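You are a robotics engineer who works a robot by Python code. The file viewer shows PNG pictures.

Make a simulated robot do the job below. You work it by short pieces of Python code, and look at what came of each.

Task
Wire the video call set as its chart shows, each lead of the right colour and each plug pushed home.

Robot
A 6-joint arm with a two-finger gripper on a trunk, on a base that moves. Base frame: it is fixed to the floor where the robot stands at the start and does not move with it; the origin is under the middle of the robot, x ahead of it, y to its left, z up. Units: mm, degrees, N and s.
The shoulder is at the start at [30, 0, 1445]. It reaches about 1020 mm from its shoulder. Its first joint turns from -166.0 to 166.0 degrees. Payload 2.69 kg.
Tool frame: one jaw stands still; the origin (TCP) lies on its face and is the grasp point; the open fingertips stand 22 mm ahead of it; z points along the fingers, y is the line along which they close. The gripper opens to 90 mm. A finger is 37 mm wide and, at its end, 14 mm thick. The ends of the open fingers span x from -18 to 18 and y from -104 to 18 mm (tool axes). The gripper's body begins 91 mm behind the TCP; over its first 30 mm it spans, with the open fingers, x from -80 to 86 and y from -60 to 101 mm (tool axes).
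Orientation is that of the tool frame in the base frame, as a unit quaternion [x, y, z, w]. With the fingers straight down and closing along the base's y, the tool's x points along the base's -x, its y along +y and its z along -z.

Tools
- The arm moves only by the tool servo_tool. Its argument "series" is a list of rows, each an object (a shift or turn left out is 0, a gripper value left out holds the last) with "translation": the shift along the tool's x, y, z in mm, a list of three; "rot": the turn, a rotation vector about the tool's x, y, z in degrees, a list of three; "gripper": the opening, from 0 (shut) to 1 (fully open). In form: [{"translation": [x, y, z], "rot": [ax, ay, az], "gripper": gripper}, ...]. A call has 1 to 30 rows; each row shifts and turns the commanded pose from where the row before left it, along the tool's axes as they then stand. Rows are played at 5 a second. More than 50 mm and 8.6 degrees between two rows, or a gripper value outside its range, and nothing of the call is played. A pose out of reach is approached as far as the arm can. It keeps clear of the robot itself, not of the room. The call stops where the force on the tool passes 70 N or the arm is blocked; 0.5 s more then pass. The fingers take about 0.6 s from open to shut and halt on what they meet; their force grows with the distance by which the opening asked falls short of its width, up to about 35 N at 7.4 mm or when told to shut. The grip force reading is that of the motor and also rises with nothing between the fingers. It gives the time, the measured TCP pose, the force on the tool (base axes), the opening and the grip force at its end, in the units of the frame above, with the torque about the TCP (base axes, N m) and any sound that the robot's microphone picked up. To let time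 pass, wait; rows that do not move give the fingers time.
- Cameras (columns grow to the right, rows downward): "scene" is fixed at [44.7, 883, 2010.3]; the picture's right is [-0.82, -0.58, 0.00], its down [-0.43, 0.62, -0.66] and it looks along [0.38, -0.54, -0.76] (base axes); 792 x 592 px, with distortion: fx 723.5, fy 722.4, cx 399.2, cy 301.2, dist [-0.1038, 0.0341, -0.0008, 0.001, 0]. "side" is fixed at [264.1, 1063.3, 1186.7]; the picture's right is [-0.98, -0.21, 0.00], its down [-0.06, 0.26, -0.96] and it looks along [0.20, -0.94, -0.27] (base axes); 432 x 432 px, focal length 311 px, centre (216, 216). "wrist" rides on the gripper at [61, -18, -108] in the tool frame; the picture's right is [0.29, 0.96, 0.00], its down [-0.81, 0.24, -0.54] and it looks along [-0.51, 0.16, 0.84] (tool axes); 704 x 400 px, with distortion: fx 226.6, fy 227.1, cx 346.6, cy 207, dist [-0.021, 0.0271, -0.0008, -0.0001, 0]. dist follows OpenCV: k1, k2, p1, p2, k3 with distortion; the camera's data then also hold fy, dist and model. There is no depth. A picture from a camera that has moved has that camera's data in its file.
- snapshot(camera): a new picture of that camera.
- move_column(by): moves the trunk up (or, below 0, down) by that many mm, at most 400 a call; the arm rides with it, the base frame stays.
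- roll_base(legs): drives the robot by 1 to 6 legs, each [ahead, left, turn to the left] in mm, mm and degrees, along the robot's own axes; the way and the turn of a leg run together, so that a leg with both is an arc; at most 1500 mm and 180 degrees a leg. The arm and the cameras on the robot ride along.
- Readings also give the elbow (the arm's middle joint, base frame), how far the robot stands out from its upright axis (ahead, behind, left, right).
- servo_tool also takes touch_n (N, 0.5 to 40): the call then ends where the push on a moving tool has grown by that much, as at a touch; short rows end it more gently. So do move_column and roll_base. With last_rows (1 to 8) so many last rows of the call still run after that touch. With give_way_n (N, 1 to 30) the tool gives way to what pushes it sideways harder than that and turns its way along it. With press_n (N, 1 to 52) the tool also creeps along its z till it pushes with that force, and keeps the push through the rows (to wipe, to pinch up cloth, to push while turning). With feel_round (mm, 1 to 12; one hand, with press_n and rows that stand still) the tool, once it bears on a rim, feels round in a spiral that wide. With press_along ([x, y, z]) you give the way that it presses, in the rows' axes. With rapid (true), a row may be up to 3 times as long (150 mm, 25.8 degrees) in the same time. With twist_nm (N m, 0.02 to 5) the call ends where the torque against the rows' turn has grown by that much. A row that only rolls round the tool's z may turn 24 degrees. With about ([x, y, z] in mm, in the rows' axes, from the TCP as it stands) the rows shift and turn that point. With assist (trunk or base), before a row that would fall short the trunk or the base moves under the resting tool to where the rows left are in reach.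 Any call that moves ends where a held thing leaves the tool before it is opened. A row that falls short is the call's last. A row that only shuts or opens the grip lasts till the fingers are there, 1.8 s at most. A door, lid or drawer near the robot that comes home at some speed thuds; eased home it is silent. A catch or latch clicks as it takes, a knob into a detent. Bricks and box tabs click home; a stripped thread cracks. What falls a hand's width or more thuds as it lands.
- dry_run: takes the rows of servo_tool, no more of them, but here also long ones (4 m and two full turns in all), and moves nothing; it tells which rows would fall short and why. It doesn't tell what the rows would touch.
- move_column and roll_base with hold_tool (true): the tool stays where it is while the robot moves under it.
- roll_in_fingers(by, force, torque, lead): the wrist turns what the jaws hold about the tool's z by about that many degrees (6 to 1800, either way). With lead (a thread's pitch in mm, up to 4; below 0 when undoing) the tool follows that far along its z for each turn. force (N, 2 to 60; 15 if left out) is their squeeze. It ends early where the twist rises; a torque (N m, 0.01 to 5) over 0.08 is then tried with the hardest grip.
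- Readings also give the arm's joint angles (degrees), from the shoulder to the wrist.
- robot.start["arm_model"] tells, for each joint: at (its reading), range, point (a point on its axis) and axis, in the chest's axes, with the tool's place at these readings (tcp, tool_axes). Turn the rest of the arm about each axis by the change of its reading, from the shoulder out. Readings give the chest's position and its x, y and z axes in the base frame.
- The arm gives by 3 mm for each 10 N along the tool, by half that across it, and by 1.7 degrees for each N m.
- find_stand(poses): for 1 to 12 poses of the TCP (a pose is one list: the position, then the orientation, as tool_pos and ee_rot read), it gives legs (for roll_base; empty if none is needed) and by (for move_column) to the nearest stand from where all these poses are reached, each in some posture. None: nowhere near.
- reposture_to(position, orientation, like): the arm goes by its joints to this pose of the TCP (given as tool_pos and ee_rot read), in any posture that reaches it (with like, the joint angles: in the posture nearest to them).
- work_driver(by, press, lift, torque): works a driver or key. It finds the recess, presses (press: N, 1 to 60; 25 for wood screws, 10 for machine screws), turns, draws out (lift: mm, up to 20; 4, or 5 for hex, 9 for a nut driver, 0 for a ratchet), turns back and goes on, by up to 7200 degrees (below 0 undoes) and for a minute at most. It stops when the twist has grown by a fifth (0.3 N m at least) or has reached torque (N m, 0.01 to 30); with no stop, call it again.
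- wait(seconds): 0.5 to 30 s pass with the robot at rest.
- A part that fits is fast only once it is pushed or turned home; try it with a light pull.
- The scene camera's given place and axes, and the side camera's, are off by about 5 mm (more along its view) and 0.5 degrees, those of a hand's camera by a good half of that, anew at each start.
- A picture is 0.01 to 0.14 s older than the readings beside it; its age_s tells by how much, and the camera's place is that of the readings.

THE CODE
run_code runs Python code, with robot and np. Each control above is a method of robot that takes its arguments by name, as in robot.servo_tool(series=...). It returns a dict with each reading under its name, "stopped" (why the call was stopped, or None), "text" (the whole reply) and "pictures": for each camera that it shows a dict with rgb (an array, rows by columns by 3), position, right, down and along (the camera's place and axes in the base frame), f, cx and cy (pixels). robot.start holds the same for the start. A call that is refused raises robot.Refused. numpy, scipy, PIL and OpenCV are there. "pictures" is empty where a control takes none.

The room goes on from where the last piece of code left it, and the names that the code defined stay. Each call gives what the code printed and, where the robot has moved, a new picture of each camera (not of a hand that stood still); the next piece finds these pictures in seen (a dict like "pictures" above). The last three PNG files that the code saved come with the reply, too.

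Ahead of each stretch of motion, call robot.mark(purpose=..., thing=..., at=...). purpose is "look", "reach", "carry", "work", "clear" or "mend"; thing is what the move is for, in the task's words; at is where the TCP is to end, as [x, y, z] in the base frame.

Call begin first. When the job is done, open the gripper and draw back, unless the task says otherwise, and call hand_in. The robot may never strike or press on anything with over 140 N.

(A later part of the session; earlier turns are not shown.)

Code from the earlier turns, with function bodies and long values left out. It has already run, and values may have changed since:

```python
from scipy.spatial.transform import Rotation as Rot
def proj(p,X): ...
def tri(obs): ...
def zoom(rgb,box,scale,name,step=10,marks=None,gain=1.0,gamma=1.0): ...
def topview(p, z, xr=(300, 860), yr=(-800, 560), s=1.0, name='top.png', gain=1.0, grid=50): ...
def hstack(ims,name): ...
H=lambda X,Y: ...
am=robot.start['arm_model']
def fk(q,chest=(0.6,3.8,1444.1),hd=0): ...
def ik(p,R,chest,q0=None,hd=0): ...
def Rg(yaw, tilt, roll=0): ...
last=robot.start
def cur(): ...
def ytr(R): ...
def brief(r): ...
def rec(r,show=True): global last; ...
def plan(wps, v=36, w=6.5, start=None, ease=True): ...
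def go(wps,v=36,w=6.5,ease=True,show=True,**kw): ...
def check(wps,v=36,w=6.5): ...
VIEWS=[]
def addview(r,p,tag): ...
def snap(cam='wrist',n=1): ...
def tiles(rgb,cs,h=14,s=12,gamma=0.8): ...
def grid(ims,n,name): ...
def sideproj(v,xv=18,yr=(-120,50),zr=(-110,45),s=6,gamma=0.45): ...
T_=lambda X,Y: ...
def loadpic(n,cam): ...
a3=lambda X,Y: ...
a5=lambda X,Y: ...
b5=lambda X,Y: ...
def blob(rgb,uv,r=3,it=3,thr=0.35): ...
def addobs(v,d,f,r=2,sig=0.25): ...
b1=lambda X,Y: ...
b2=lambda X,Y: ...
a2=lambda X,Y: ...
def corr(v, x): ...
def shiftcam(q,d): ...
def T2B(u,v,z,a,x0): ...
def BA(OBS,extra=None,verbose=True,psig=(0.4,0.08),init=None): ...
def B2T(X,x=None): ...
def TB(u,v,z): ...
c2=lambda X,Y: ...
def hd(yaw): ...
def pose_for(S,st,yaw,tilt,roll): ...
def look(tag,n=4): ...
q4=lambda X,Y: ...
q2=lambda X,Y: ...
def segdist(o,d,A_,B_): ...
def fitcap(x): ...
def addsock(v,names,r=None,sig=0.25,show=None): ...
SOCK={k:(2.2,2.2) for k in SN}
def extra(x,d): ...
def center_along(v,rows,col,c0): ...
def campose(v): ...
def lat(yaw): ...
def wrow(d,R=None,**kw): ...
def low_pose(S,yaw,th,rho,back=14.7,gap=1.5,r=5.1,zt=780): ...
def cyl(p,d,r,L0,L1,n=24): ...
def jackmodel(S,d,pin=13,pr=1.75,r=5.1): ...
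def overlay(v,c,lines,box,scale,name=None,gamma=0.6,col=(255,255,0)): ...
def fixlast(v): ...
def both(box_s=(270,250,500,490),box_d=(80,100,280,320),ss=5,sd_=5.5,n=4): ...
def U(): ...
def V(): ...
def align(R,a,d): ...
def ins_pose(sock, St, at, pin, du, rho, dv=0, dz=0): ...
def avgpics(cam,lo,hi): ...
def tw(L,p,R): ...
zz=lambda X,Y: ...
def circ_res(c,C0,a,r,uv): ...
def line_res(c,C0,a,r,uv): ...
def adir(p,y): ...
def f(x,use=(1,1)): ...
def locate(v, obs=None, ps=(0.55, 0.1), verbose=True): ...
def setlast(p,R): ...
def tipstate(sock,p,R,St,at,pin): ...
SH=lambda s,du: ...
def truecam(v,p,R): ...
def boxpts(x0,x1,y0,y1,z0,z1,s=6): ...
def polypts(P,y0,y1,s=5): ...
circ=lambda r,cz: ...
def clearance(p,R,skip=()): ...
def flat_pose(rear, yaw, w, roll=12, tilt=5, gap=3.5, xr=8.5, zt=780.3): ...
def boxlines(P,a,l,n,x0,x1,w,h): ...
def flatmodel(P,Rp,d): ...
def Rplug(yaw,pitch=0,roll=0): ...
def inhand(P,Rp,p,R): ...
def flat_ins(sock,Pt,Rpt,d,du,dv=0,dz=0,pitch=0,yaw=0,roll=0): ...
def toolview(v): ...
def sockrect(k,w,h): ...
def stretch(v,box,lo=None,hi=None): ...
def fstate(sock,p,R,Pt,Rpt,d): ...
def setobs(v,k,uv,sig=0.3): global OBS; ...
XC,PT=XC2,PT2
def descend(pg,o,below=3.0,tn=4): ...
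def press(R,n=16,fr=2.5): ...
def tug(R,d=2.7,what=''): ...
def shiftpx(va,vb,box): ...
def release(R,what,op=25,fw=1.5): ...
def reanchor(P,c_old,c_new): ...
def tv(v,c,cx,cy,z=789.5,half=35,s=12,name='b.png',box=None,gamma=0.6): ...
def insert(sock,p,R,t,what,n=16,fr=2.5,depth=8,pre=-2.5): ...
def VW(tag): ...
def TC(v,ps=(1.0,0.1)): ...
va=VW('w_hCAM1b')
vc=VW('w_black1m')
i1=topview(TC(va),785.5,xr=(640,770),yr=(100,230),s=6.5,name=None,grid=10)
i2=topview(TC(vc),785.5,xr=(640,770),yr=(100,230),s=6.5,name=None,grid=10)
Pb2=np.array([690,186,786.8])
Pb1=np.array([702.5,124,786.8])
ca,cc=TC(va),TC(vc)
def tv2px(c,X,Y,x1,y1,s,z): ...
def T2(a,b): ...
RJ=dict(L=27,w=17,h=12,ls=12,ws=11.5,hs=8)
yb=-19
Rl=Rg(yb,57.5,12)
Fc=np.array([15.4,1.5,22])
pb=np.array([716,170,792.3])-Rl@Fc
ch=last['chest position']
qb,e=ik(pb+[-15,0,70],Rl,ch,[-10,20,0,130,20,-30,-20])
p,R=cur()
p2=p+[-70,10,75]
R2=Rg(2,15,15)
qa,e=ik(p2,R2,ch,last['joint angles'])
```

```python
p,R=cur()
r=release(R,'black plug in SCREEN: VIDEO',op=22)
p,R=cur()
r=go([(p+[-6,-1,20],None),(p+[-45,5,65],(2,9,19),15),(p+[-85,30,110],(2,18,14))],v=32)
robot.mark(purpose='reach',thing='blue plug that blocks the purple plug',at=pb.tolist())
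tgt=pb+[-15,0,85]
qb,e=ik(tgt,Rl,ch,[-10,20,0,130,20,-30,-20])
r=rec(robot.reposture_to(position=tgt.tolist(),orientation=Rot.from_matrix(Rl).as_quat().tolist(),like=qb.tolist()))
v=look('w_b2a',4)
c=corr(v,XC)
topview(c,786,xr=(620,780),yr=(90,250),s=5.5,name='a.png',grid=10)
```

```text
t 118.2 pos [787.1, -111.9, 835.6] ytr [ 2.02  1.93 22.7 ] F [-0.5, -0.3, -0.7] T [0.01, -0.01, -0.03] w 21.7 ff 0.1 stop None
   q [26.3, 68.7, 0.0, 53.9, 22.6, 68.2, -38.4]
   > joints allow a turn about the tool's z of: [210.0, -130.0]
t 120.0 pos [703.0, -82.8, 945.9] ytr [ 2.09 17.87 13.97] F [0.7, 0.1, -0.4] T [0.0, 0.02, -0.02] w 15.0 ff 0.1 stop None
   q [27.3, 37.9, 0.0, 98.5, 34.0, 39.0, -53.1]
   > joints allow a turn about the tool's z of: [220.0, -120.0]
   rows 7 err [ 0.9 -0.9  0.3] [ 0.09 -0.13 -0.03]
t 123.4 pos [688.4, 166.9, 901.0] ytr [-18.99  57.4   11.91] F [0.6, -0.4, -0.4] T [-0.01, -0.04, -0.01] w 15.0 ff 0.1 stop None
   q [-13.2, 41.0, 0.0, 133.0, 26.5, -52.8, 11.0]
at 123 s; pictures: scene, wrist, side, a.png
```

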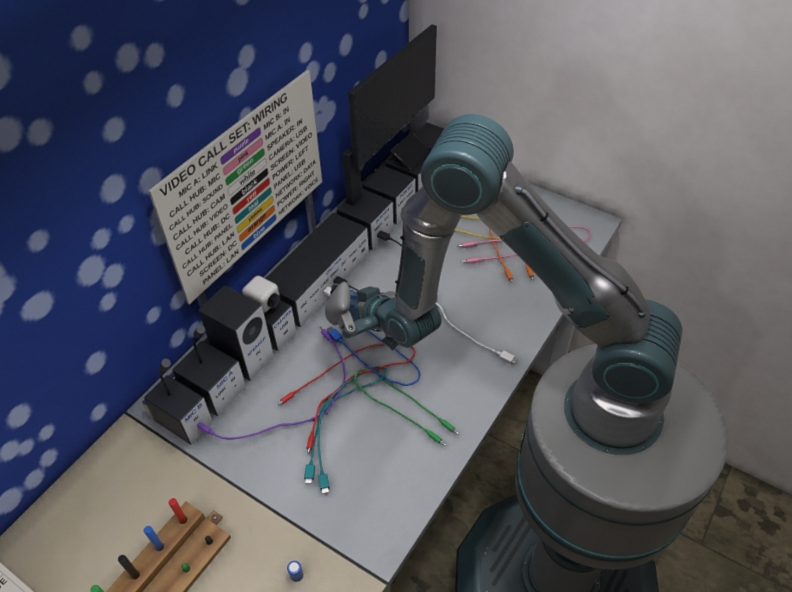

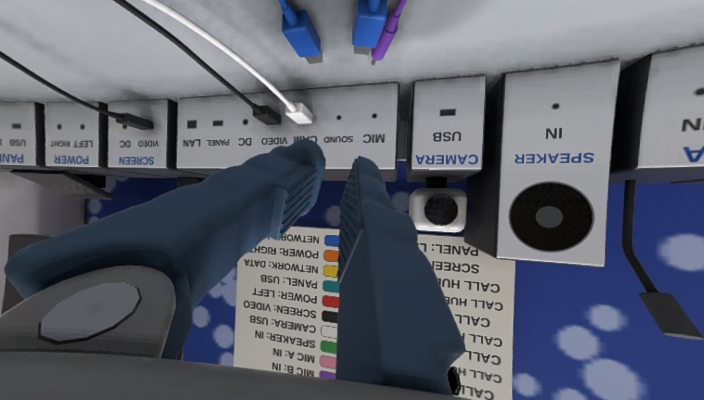

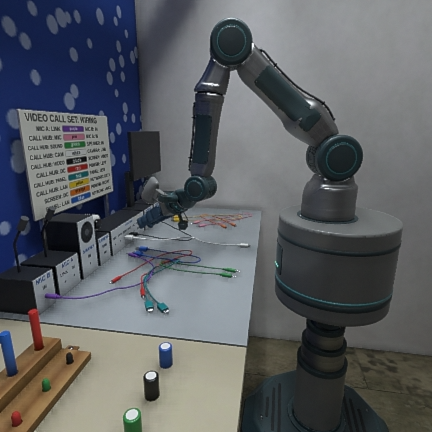

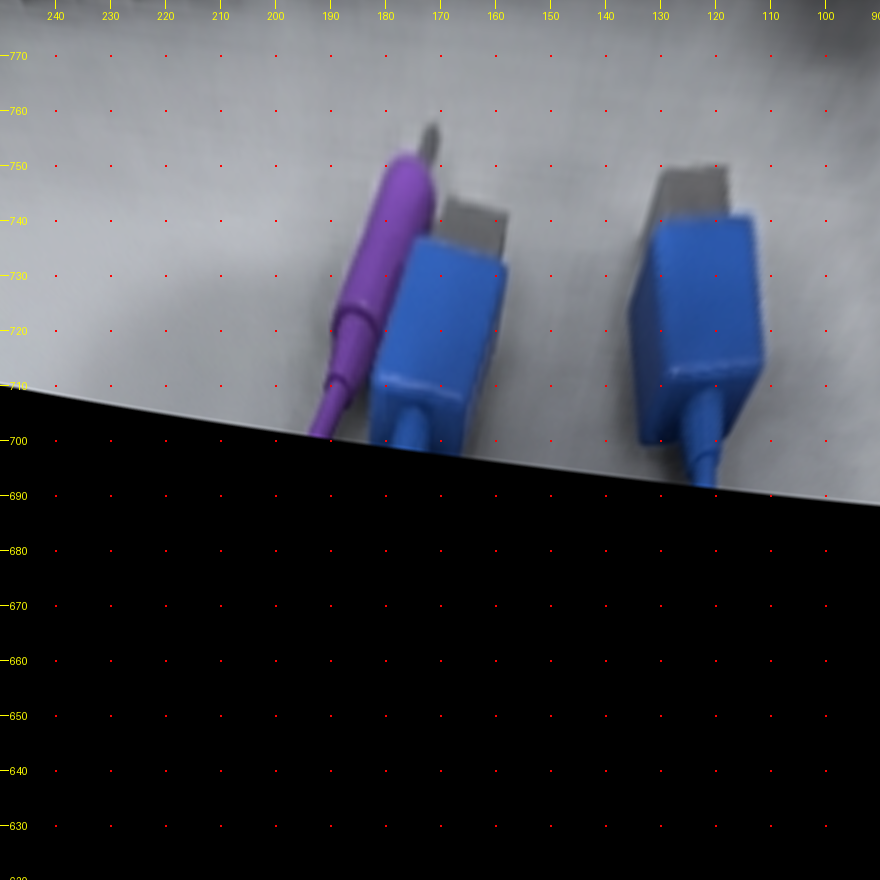

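```python
SOCK['sDC']=SOCK['pL']=SOCK['pR']=SOCK['hDC']=(3,3)
ms=addsock(v,['spk','cam','hMIC','hSND','hDC','hPAN','hLAN','sDC','pL','pR','pUSB'])
p,R=locate(v,ps=(1.0,0.1)); setlast(p,R)
r=go([(pb+[-4,-1,25],None),(pb+[0,-1,7],None)],v=26)
v=look('w_b2b',3); ms=addsock(v,['spk','cam']); p,R=locate(v,ps=(1.0,0.1)); setlast(p,R)
d=pb+[-0.5,-1,0]-p; print(d)
r=rec(robot.servo_tool(series=[wrow([d[0],d[1],d[2]+3.5],R)]+[wrow([0,0,-1.5],R)]*5,touch_n=3.5))
v=look('w_b2c',3)
zoom(v['rgb'],(250,90,450,260),5,'a.png',gamma=0.8)
```

```text
spk [554.15 108.19] [ 1.1  -2.36]
cam [446.77 113.98] [ 0.55 -1.9 ]
hMIC [373.77 117.12] [ 0.26 -1.71]
hSND [338.48 118.66] [ 0.01 -1.58]
hDC [245.32 122.86] [-0.31 -1.34]
hPAN [217.78 124.05] [-0.33 -1.25]
hLAN [192.11 125.06] [-0.64 -1.21]
sDC [125.43 126.94] [-0.59 -7.56]
pL [ 83.45 127.34] [-1.43 -1.03]
pR [ 60.6  127.26] [-1.65 -1.  ]
pUSB [ 17.91 126.59] [-1.82 -0.91]
locate d [ 0.81 -0.52  1.13  0.07 -0.05  0.05] res [ 0.1  0.4 -0.   0.1 -0.2  0.1  0.2 -0.  -0.2 -0.  -0.6 -0.1  0.1 -0.1  0.4 -0.   0.4 -0.  -0.  -0.1] p [689.41 166.62 901.67] [-18.95  57.34  11.96]
t 124.8 pos [704.7, 167.0, 822.9] ytr [-19.04  57.41  11.81] F [-0.6, 0.2, 0.4] T [-0.02, 0.02, -0.02] w 15.0 ff 0.1 stop None
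   q [-12.8, 53.7, 0.0, 126.5, 24.3, -58.5, 14.2]
   > joints allow a turn about the tool's z of: [150.0, -180.0]
   rows 6 err [ 0.58  0.92 -0.35] [-0.09  0.07 -0.15]
spk [562.09 198.9 ] [ 1.91 -1.08]
cam [447.54 195.9 ] [ 1.05 -0.86]
locate d [ 0.61 -0.57  0.65  0.02 -0.02 -0.04] res [-0.3  0.3  0.1 -0.1] p [703.36 166.14 822.94] [-19.1   57.36  11.98]
[ 0.27 -0.06 -6.69]
t 126.3 pos [703.6, 166.9, 816.5] ytr [-18.99  57.4   11.91] F [-0.6, -0.7, 1.6] T [0.0, -0.01, 0.02] w 15.0 ff 0.1 stop stopped in row 5: the force on the tool changed by as much as was asked; the commanded pose now lies on the row's line, as far along as the tool got
   q [-12.7, 54.6, 0.0, 126.0, 24.0, -58.9, 14.4]
   > joints allow a turn about the tool's z of: [150.0, -180.0]
   > stopped in row 5: the force on the tool changed by as much as was asked; the commanded pose now lies on the row's line, as far along as the tool got
at 126 s; pictures: scene, wrist, side, a.png
```

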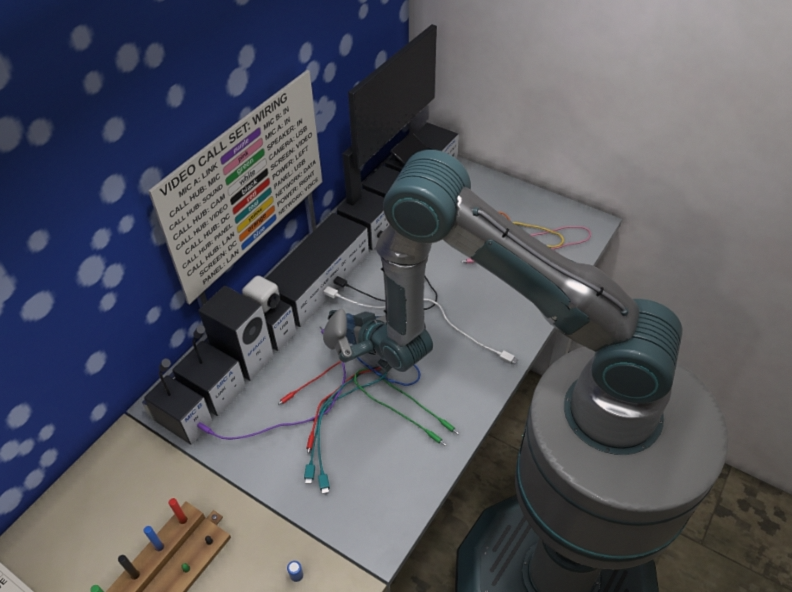

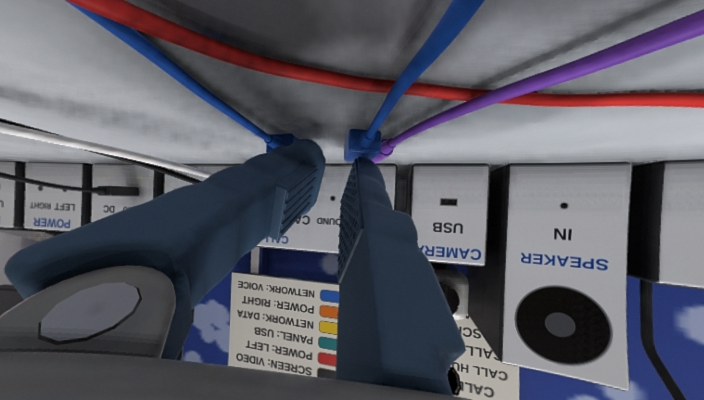

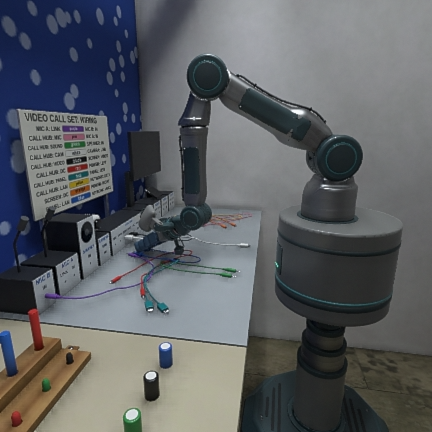

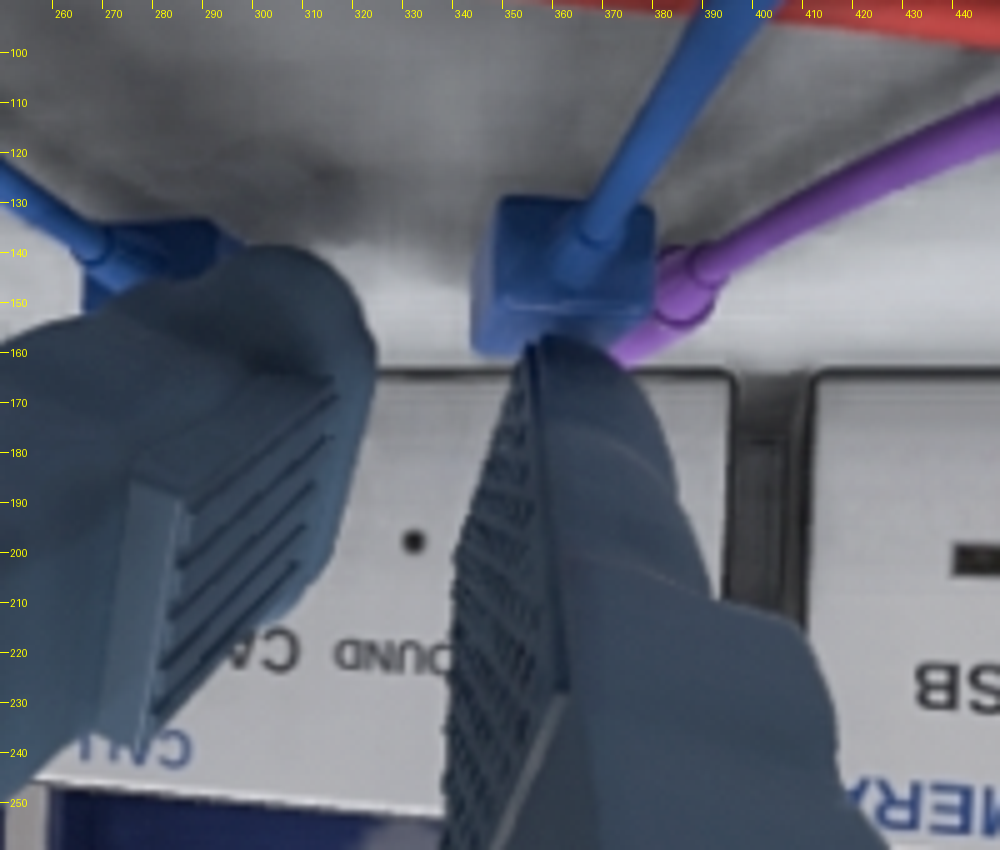

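```python
p,R=cur(); dd=-lat(-14)*24
robot.mark(purpose='work',thing='slide blue plug away from purple plug',at=(p+dd).tolist())
r=rec(robot.servo_tool(series=[wrow([0,0,-1.0],R)]+[wrow(dd/4,R)]*4+[{}]))
v=look('w_b2d',3)
zoom(v['rgb'],(250,90,450,260),5,'a.png',gamma=0.8)
```

```text
t 128.0 pos [699.3, 142.6, 815.7] ytr [-18.99  57.4   11.91] F [-0.7, -0.2, 0.2] T [0.01, 0.02, -0.01] w 15.0 ff 0.1 stop None
   q [-9.4, 54.7, 0.0, 127.4, 20.4, -60.3, 15.0]
   > joints allow a turn about the tool's z of: [150.0, -180.0]
at 128 s; pictures: scene, wrist, side, a.png
```

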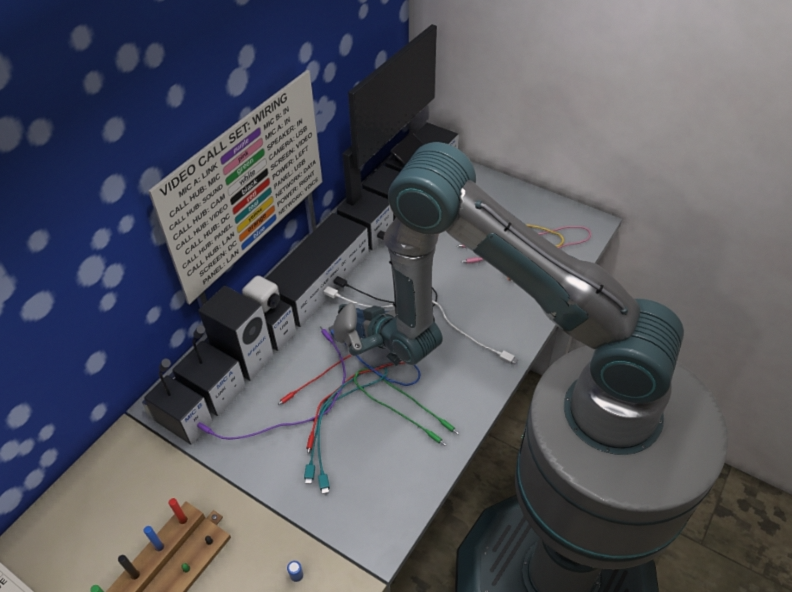

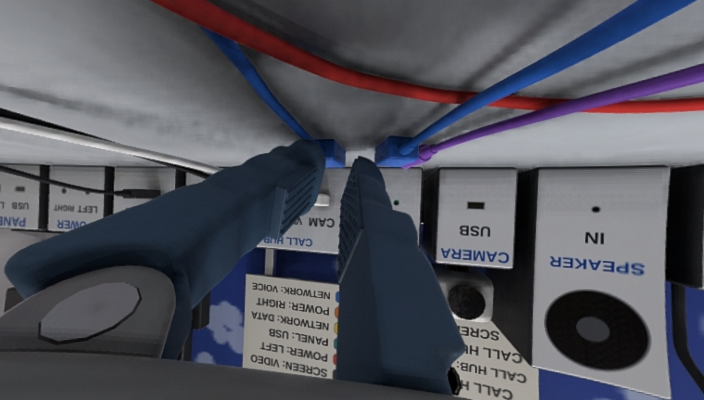

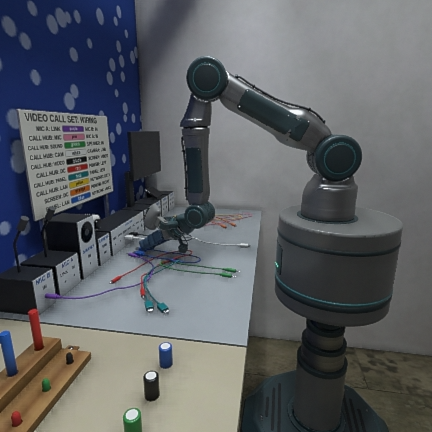

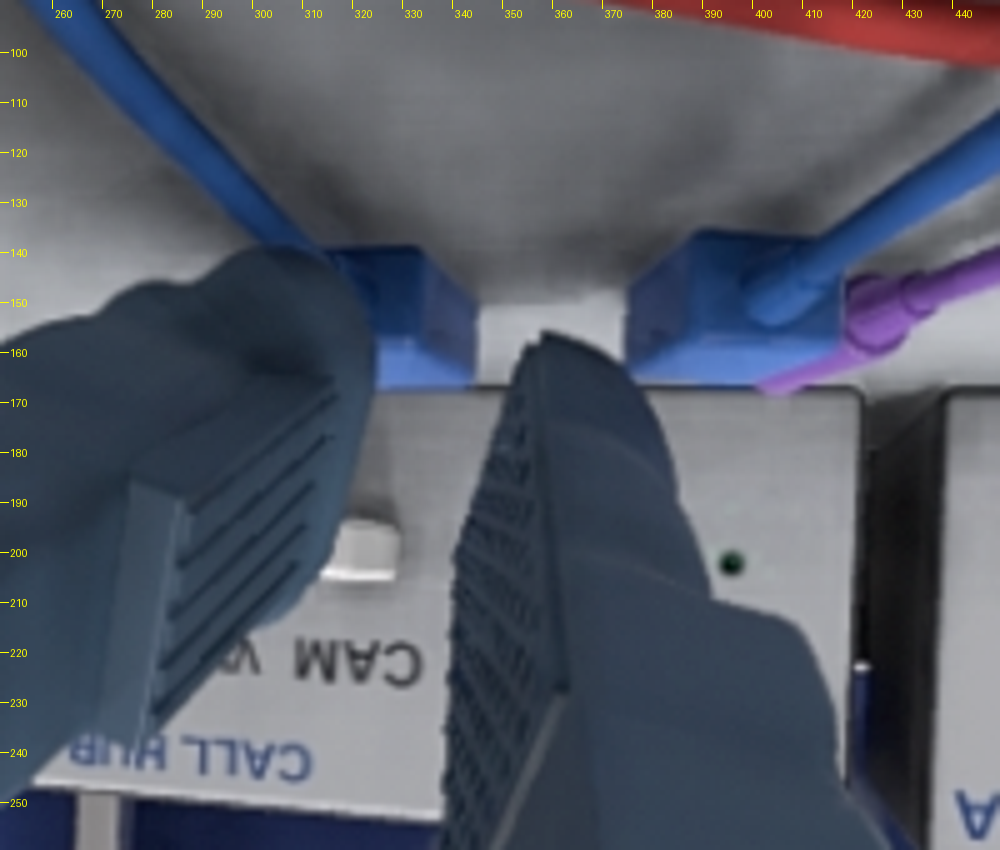

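```python
ms=addsock(v,['spk','cam']); p,R=locate(v,ps=(1.0,0.1)); setlast(p,R)
Rl=Rg(-17,57.5,12); Fc=np.array([15.4,0,22])
pb=np.array([713.3,184.0,787.3])-Rl@Fc; print(pb)
robot.mark(purpose='mend',thing='blue plug that blocks the purple plug',at=pb.tolist())
r=go([(p+[0,3,8],None,24),(pb+[-1,-6,14],(-17,57.5,12)),(pb+[0,0,9],None)],v=12)
v=look('w_b2e',3); ms=addsock(v,['spk','cam']); p,R=locate(v,ps=(1.0,0.1)); setlast(p,R); tc=truecam(v,p,R)
Pb2=np.array([703.6,174.5,786.3])
overlay(v,tc,flatmodel(Pb2,Rplug(-16),RJ),(270,90,410,200),7,'a.png',gamma=0.8); print(pb-p)
```

```text
spk [593.68 209.63] [ 1.77 -0.64]
cam [474.36 205.34] [ 1.03 -0.31]
locate d [ 0.39 -0.56  0.29  0.02 -0.01 -0.03] res [-0.1  0.5 -0.  -0.3] p [698.57 142.02 815.46] [-19.01  57.37  11.83]
[701.96 182.07 811.57]
t 129.6 pos [700.8, 184.6, 820.4] ytr [-17.14  57.56  12.1 ] F [0.5, 0.5, -0.7] T [0.0, 0.01, -0.05] w 23.7 ff 0.1 stop None
   q [-14.4, 54.1, 0.0, 126.5, 23.8, -59.1, 14.7]
   > joints allow a turn about the tool's z of: [150.0, -180.0]
   rows 7 err [-1.16  2.53 -0.17] [-0.14  0.06  0.1 ]
spk [528.22 199.64] [1.13 0.01]
cam [423.69 196.73] [0.51 0.14]
locate d [ 0.62 -0.28 -0.1   0.01  0.   -0.03] res [-0.3  0.2  0.2 -0.2] p [701.14 182.96 820.5 ] [-17.15  57.47  12.16]
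[ 0.82 -0.88 -8.93]
at 130 s; pictures: scene, wrist, side, a.png
```

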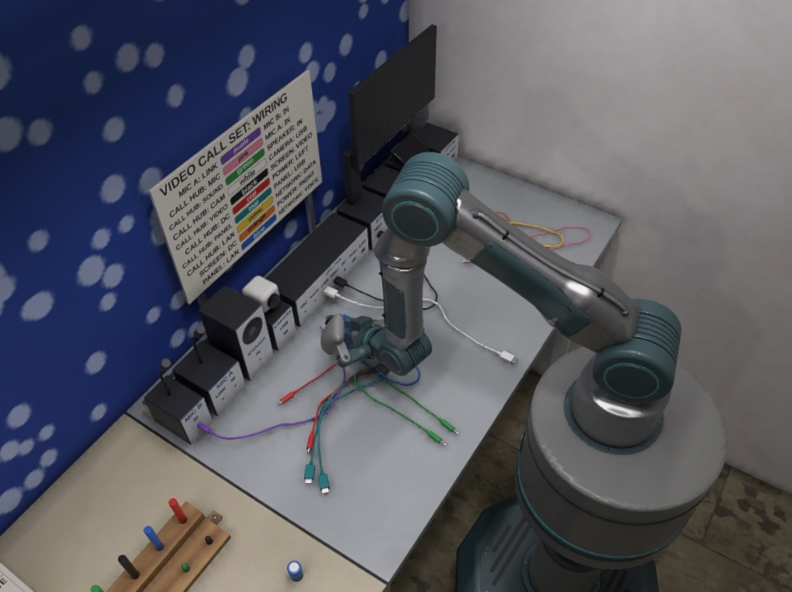

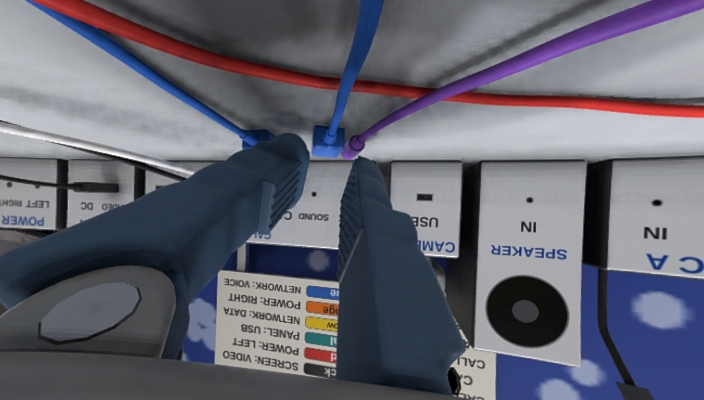

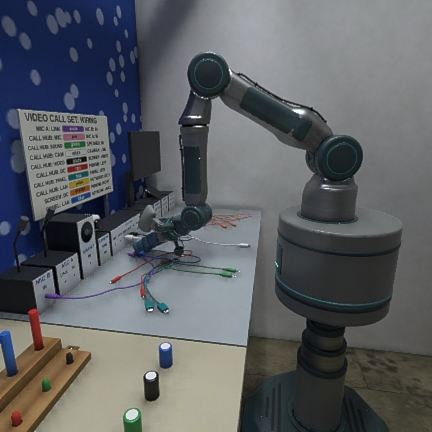

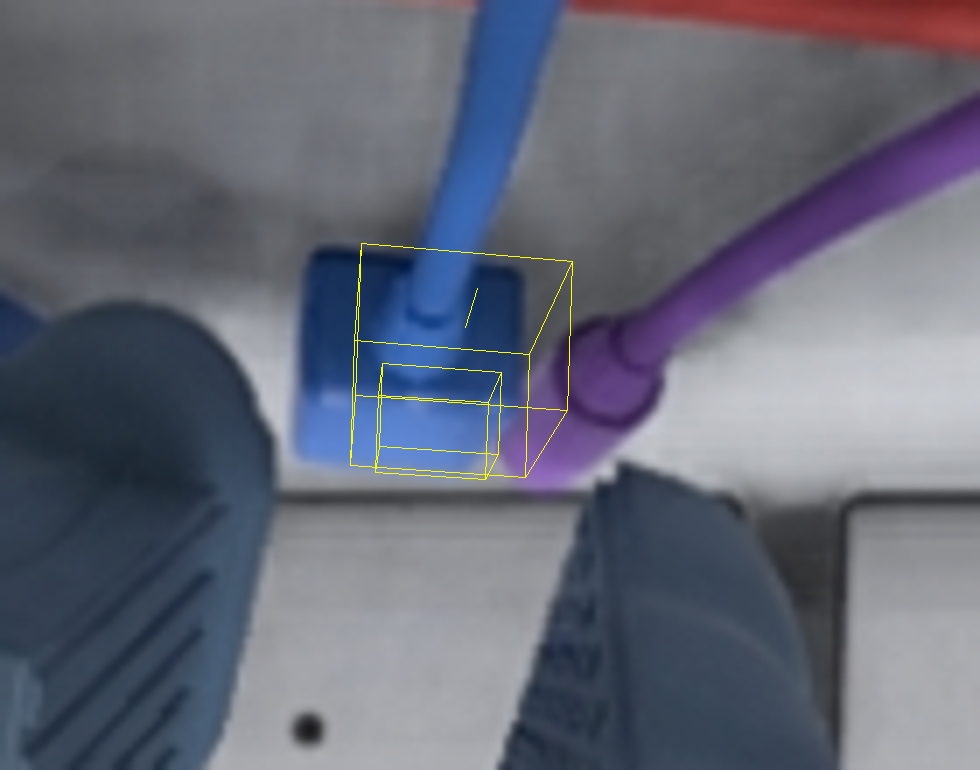

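```python
d=pb-4.3*lat(-17)-p; print(d)
r=rec(robot.servo_tool(series=[wrow([d[0],d[1],-2],R),wrow([0,0,-3],R)]+[wrow([0,0,-1.7],R)]*4,touch_n=3.5))
v=look('w_b2f',2); zoom(v['rgb'],(270,90,410,200),7,'a.png',gamma=0.8)
```

```text
[-0.44 -5.   -8.93]
t 131.1 pos [700.3, 178.9, 809.9] ytr [-17.14  57.56  12.1 ] F [-0.6, -0.5, 0.9] T [0.02, 0.01, 0.0] w 23.7 ff 0.1 stop None
   q [-13.7, 55.8, 0.0, 126.0, 22.8, -60.1, 15.2]
   > joints allow a turn about the tool's z of: [150.0, -180.0]
at 131 s; pictures: scene, wrist, side, a.png
```

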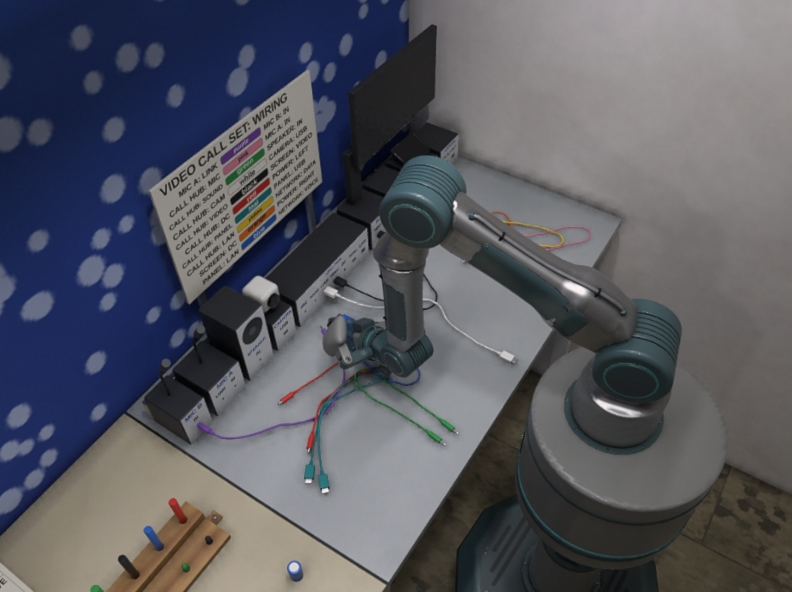

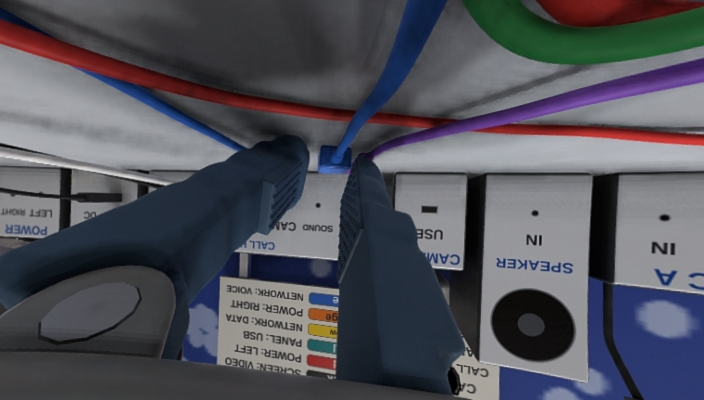

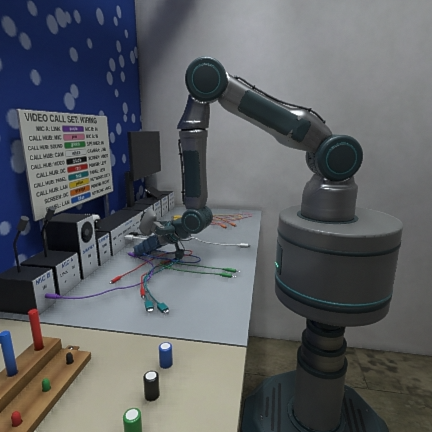

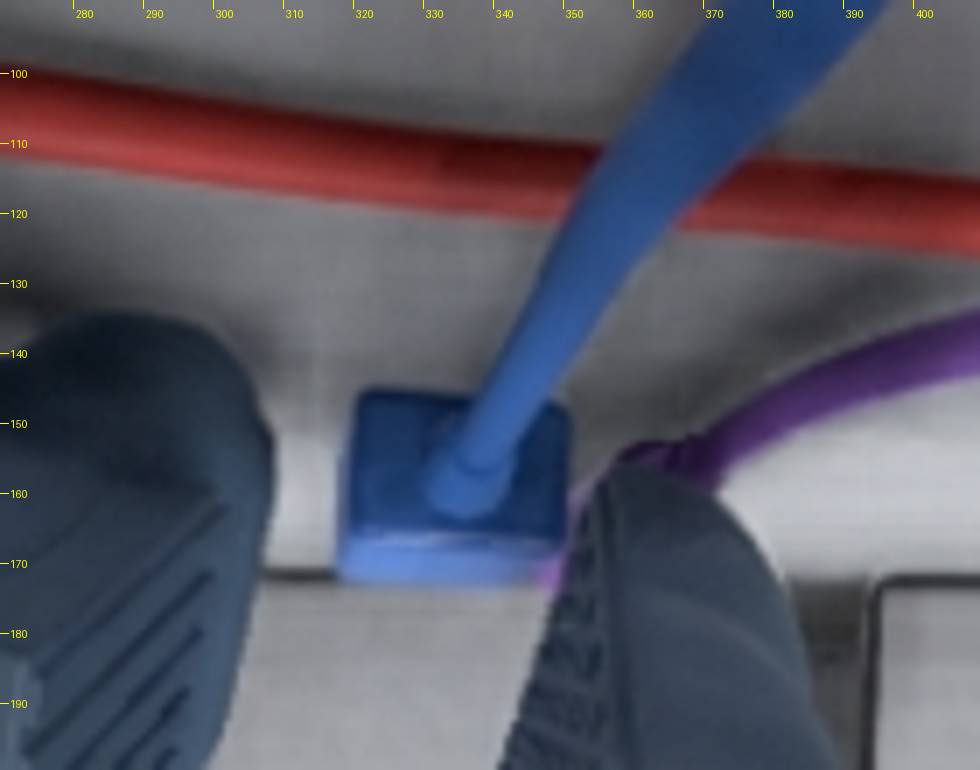

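```python
p,R=cur(); dd=-lat(-12)*22
robot.mark(purpose='work',thing='push blue plug away from purple plug',at=(p+dd).tolist())
r=go([(p+dd,None)],v=7)
S1=np.array([748,176.5,785.5]); y1=-21
pg,Rl=low_pose(S1,y1,57.5,12,zt=780.3); print(pg)
p,R=cur()
robot.mark(purpose='reach',thing='loose purple plug',at=pg.tolist())
r=go([(p+[0,2,14],None),(pg+[-2,-6,19],(y1,57.5,12),15),(pg+[0,0,13],None)],v=13)
v=look('w_P1a',4); ms=addsock(v,['spk','cam']); p,R=locate(v,ps=(1.0,0.1)); setlast(p,R); tc=truecam(v,p,R)
overlay(v,tc,jackmodel(S1,hd(y1),13,1.75,5.25),(270,90,410,200),7,'a.png',gamma=0.8)
rr,ps=snap('scene',4); zoom(ps['rgb'],(290,280,400,380),8,'b.png')
```

```text
t 132.8 pos [697.3, 155.8, 808.5] ytr [-17.14  57.56  12.1 ] F [-0.5, -0.1, 0.5] T [0.01, 0.03, -0.02] w 23.7 ff 0.0 stop None
   q [-10.5, 55.9, 0.0, 127.3, 19.4, -61.4, 15.6]
   > joints allow a turn about the tool's z of: [150.0, -180.0]
   rows 6 err [ 1.57 -1.58 -1.4 ] [0. 0. 0.]
[726.99 186.81 807.12]
t 134.5 pos [725.7, 189.2, 820.6] ytr [-20.93  57.19  12.03] F [0.5, 0.4, -0.4] T [0.0, -0.03, 0.02] w 14.7 ff 0.0 stop None
   q [-15.7, 54.6, 0.0, 121.5, 30.2, -54.9, 12.0]
   > joints allow a turn about the tool's z of: [160.0, -180.0]
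   rows 7 err [-1.29  2.39  0.48] [ 0.07 -0.31  0.03]
spk [559.42 198.57] [2.41 0.22]
cam [430.34 195.67] [0.84 0.17]
locate d [ 1.16 -0.39 -0.16 -0.    0.   -0.04] res [-0.5 -0.   0.3 -0. ] p [726.17 187.23 820.28] [-20.87  57.36  12.14]
at 135 s; pictures: scene, wrist, side, a.png, b.png
```

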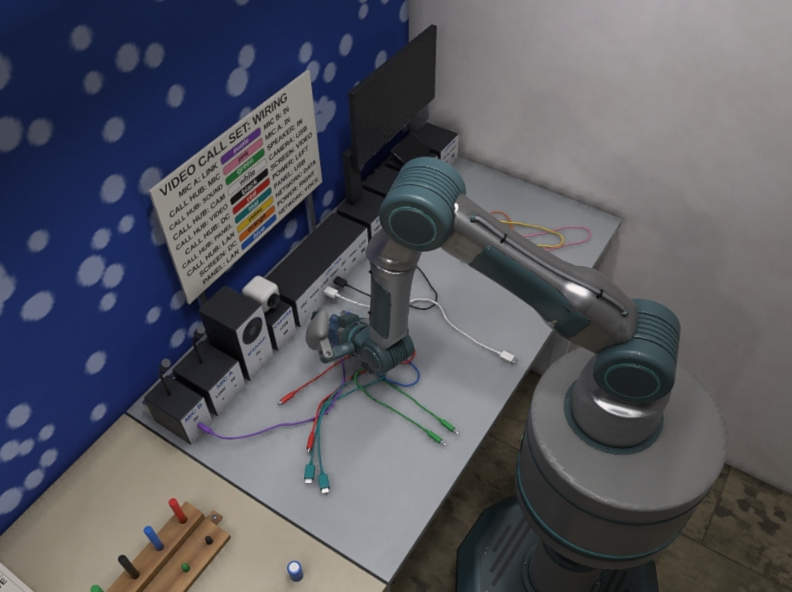

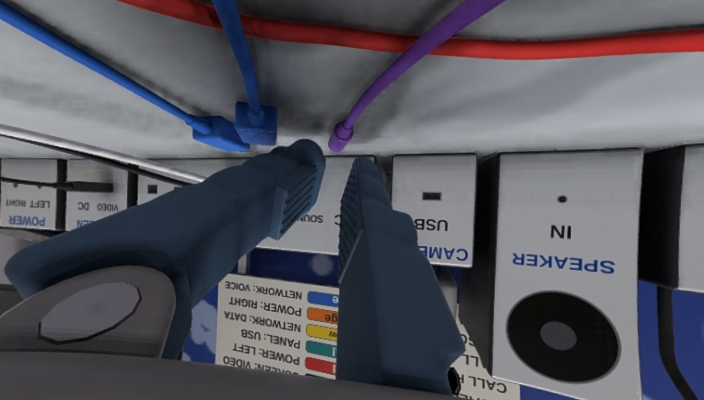

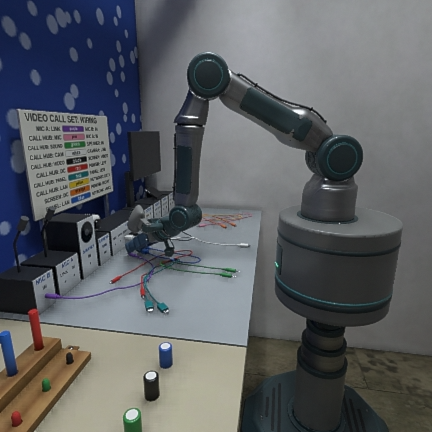

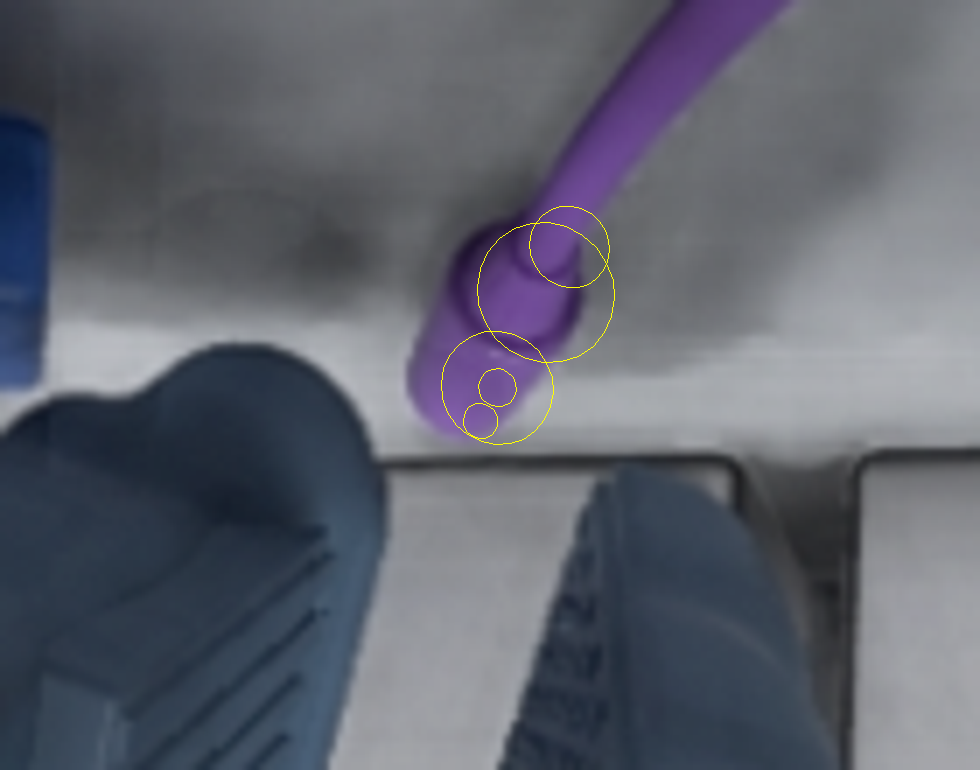

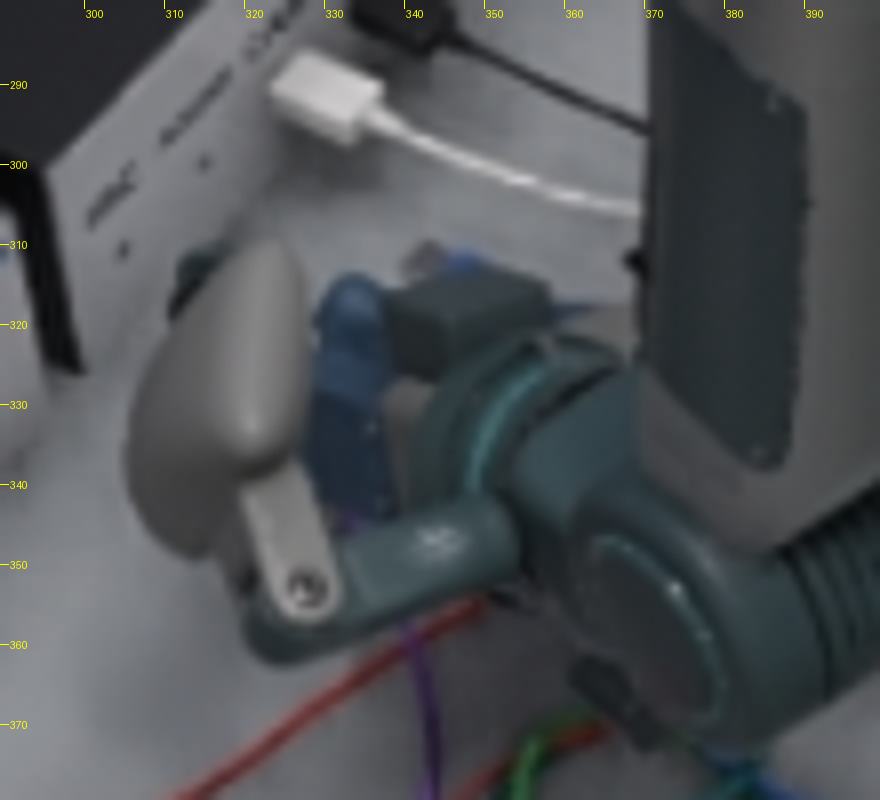

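```python
y1=-22.5; S1=S1-3.0*lat(-21)-0.5*hd(-21)
pg,Rl=low_pose(S1,y1,57.5,12,zt=780.3); print(pg,pg-p)
def descend_low(pg,o,tn=3.5):
    rows,Q=plan([(pg+[0,0,3],o)],v=4,w=2,ease=False)
    return rec(robot.servo_tool(series=rows+[wrow([0,0,-1.5],Rg(*o))]*6,touch_n=tn))
r=descend_low(pg,(y1,57.5,12))
v=look('w_P1b',3); ms=addsock(v,['spk','cam']); p,R=locate(v,ps=(1.0,0.1)); setlast(p,R); tc=truecam(v,p,R)
overlay(v,tc,jackmodel(S1,hd(y1),13,1.75,5.1),(290,120,400,200),9,'a.png',gamma=0.7)
```

```text
[725.72 184.74 807.12] [ -0.45  -2.49 -13.15]
t 136.2 pos [726.4, 185.1, 808.9] ytr [-22.44  57.89  11.99] F [0.1, 0.2, 0.4] T [0.02, 0.04, -0.03] w 14.4 ff 0.0 stop stopped in row 6: the force on the tool changed by as much as was asked; the commanded pose now lies on the row's line, as far along as the tool got
   q [-16.2, 56.4, 0.0, 120.4, 32.4, -56.0, 12.1]
   > joints allow a turn about the tool's z of: [160.0, -180.0]
   > stopped in row 6: the force on the tool changed by as much as was asked; the commanded pose now lies on the row's line, as far along as the tool got
spk [568.13 215.41] [ 4.47 -1.6 ]
cam [433.98 209.56] [ 2.13 -1.22]
locate d [ 0.18 -1.32  0.9   0.   -0.03 -0.04] res [-0.2  0.1] p [724.92 185.46 810.52] [-22.58  57.81  11.92]
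at 136 s; pictures: scene, wrist, side, a.png
```

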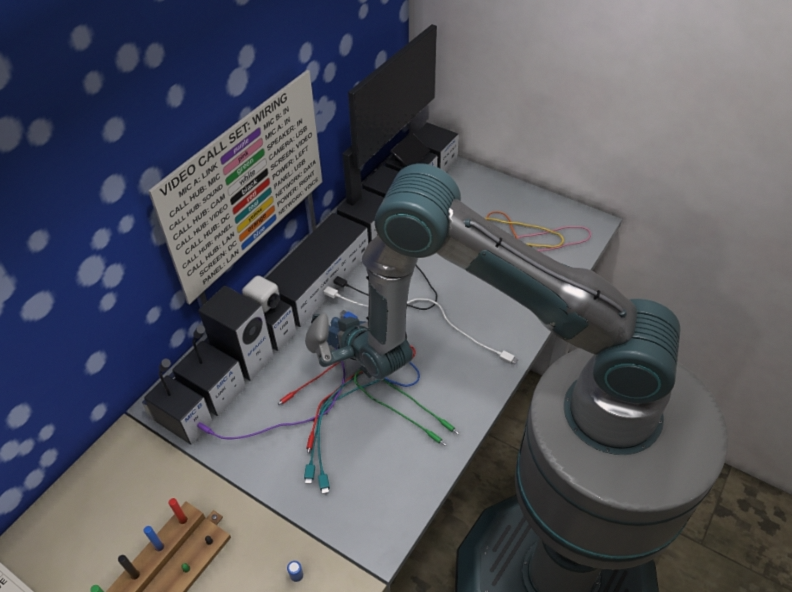

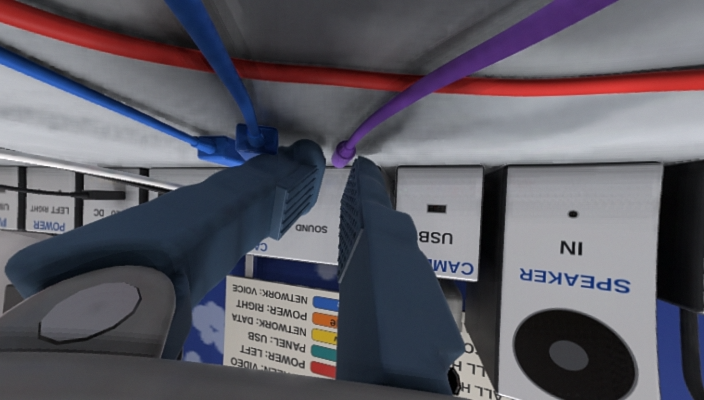

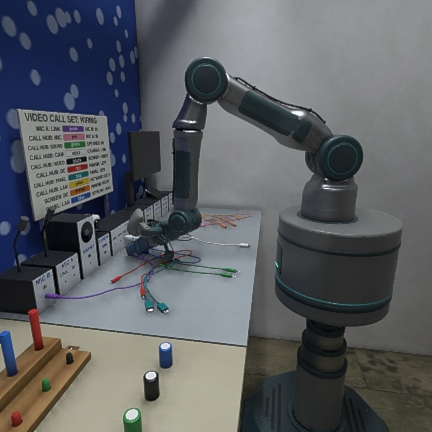

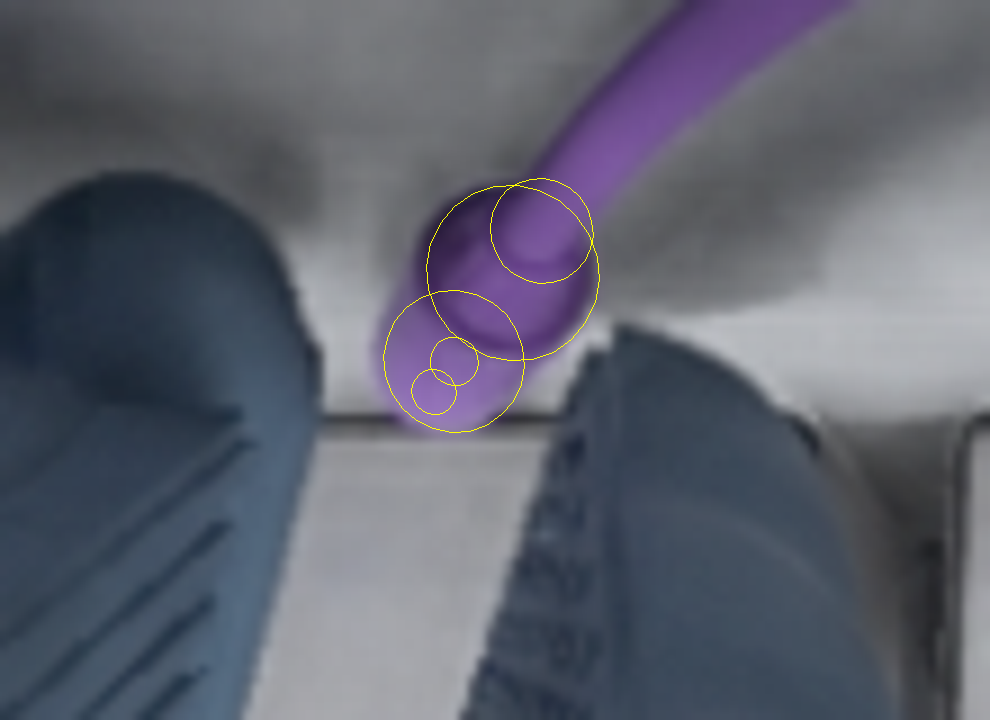

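```python
print(p+R@np.array([86,-18,-119]),p+R@np.array([83,-30,-119]))
S1=S1-0.6*lat(y1)
pg,Rl=low_pose(S1,y1,54.5,13,zt=780.3); print(pg,pg-p)
rows,Q=plan([(pg+[0,0,2],(y1,54.5,13))],v=4,w=1.6,ease=False)
r=rec(robot.servo_tool(series=rows+[wrow([0,0,-1.3],Rl)]*6,touch_n=4.5))
v=look('w_P1c',3); ms=addsock(v,['cam']); p,R=locate(v,ps=(1.0,0.1)); setlast(p,R); tc=truecam(v,p,R)
overlay(v,tc,jackmodel(S1,hd(y1),13,1.75,5.1),(290,120,400,200),9,'a.png',gamma=0.7); print(p+R@np.array([15.4,0,22]))
```

```text
[583.61 227.24 797.62] [580.38 215.3  797.63]
[726.66 183.22 807.42] [ 1.73 -2.24 -3.1 ]
t 138.0 pos [727.0, 183.6, 809.2] ytr [-22.54  54.44  12.62] F [0.2, -1.5, -0.1] T [0.0, 0.01, 0.02] w 14.6 ff 0.1 stop stopped in row 7: the force on the tool changed by as much as was asked; the commanded pose now lies on the row's line, as far along as the tool got
   q [-14.8, 55.2, 0.0, 120.3, 30.1, -51.6, 12.8]
   > joints allow a turn about the tool's z of: [160.0, -180.0]
   > stopped in row 7: the force on the tool changed by as much as was asked; the commanded pose now lies on the row's line, as far along as the tool got
cam [439.74 212.02] [-0.23  0.56]
locate d [-0.03  0.14 -0.38 -0.    0.01  0.  ] res [ 0.  -0.1] p [725.93 182.27 808.56] [-22.61  54.39  12.76]
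[736.32 184.   783.86]
at 138 s; pictures: scene, wrist, side, a.png
```

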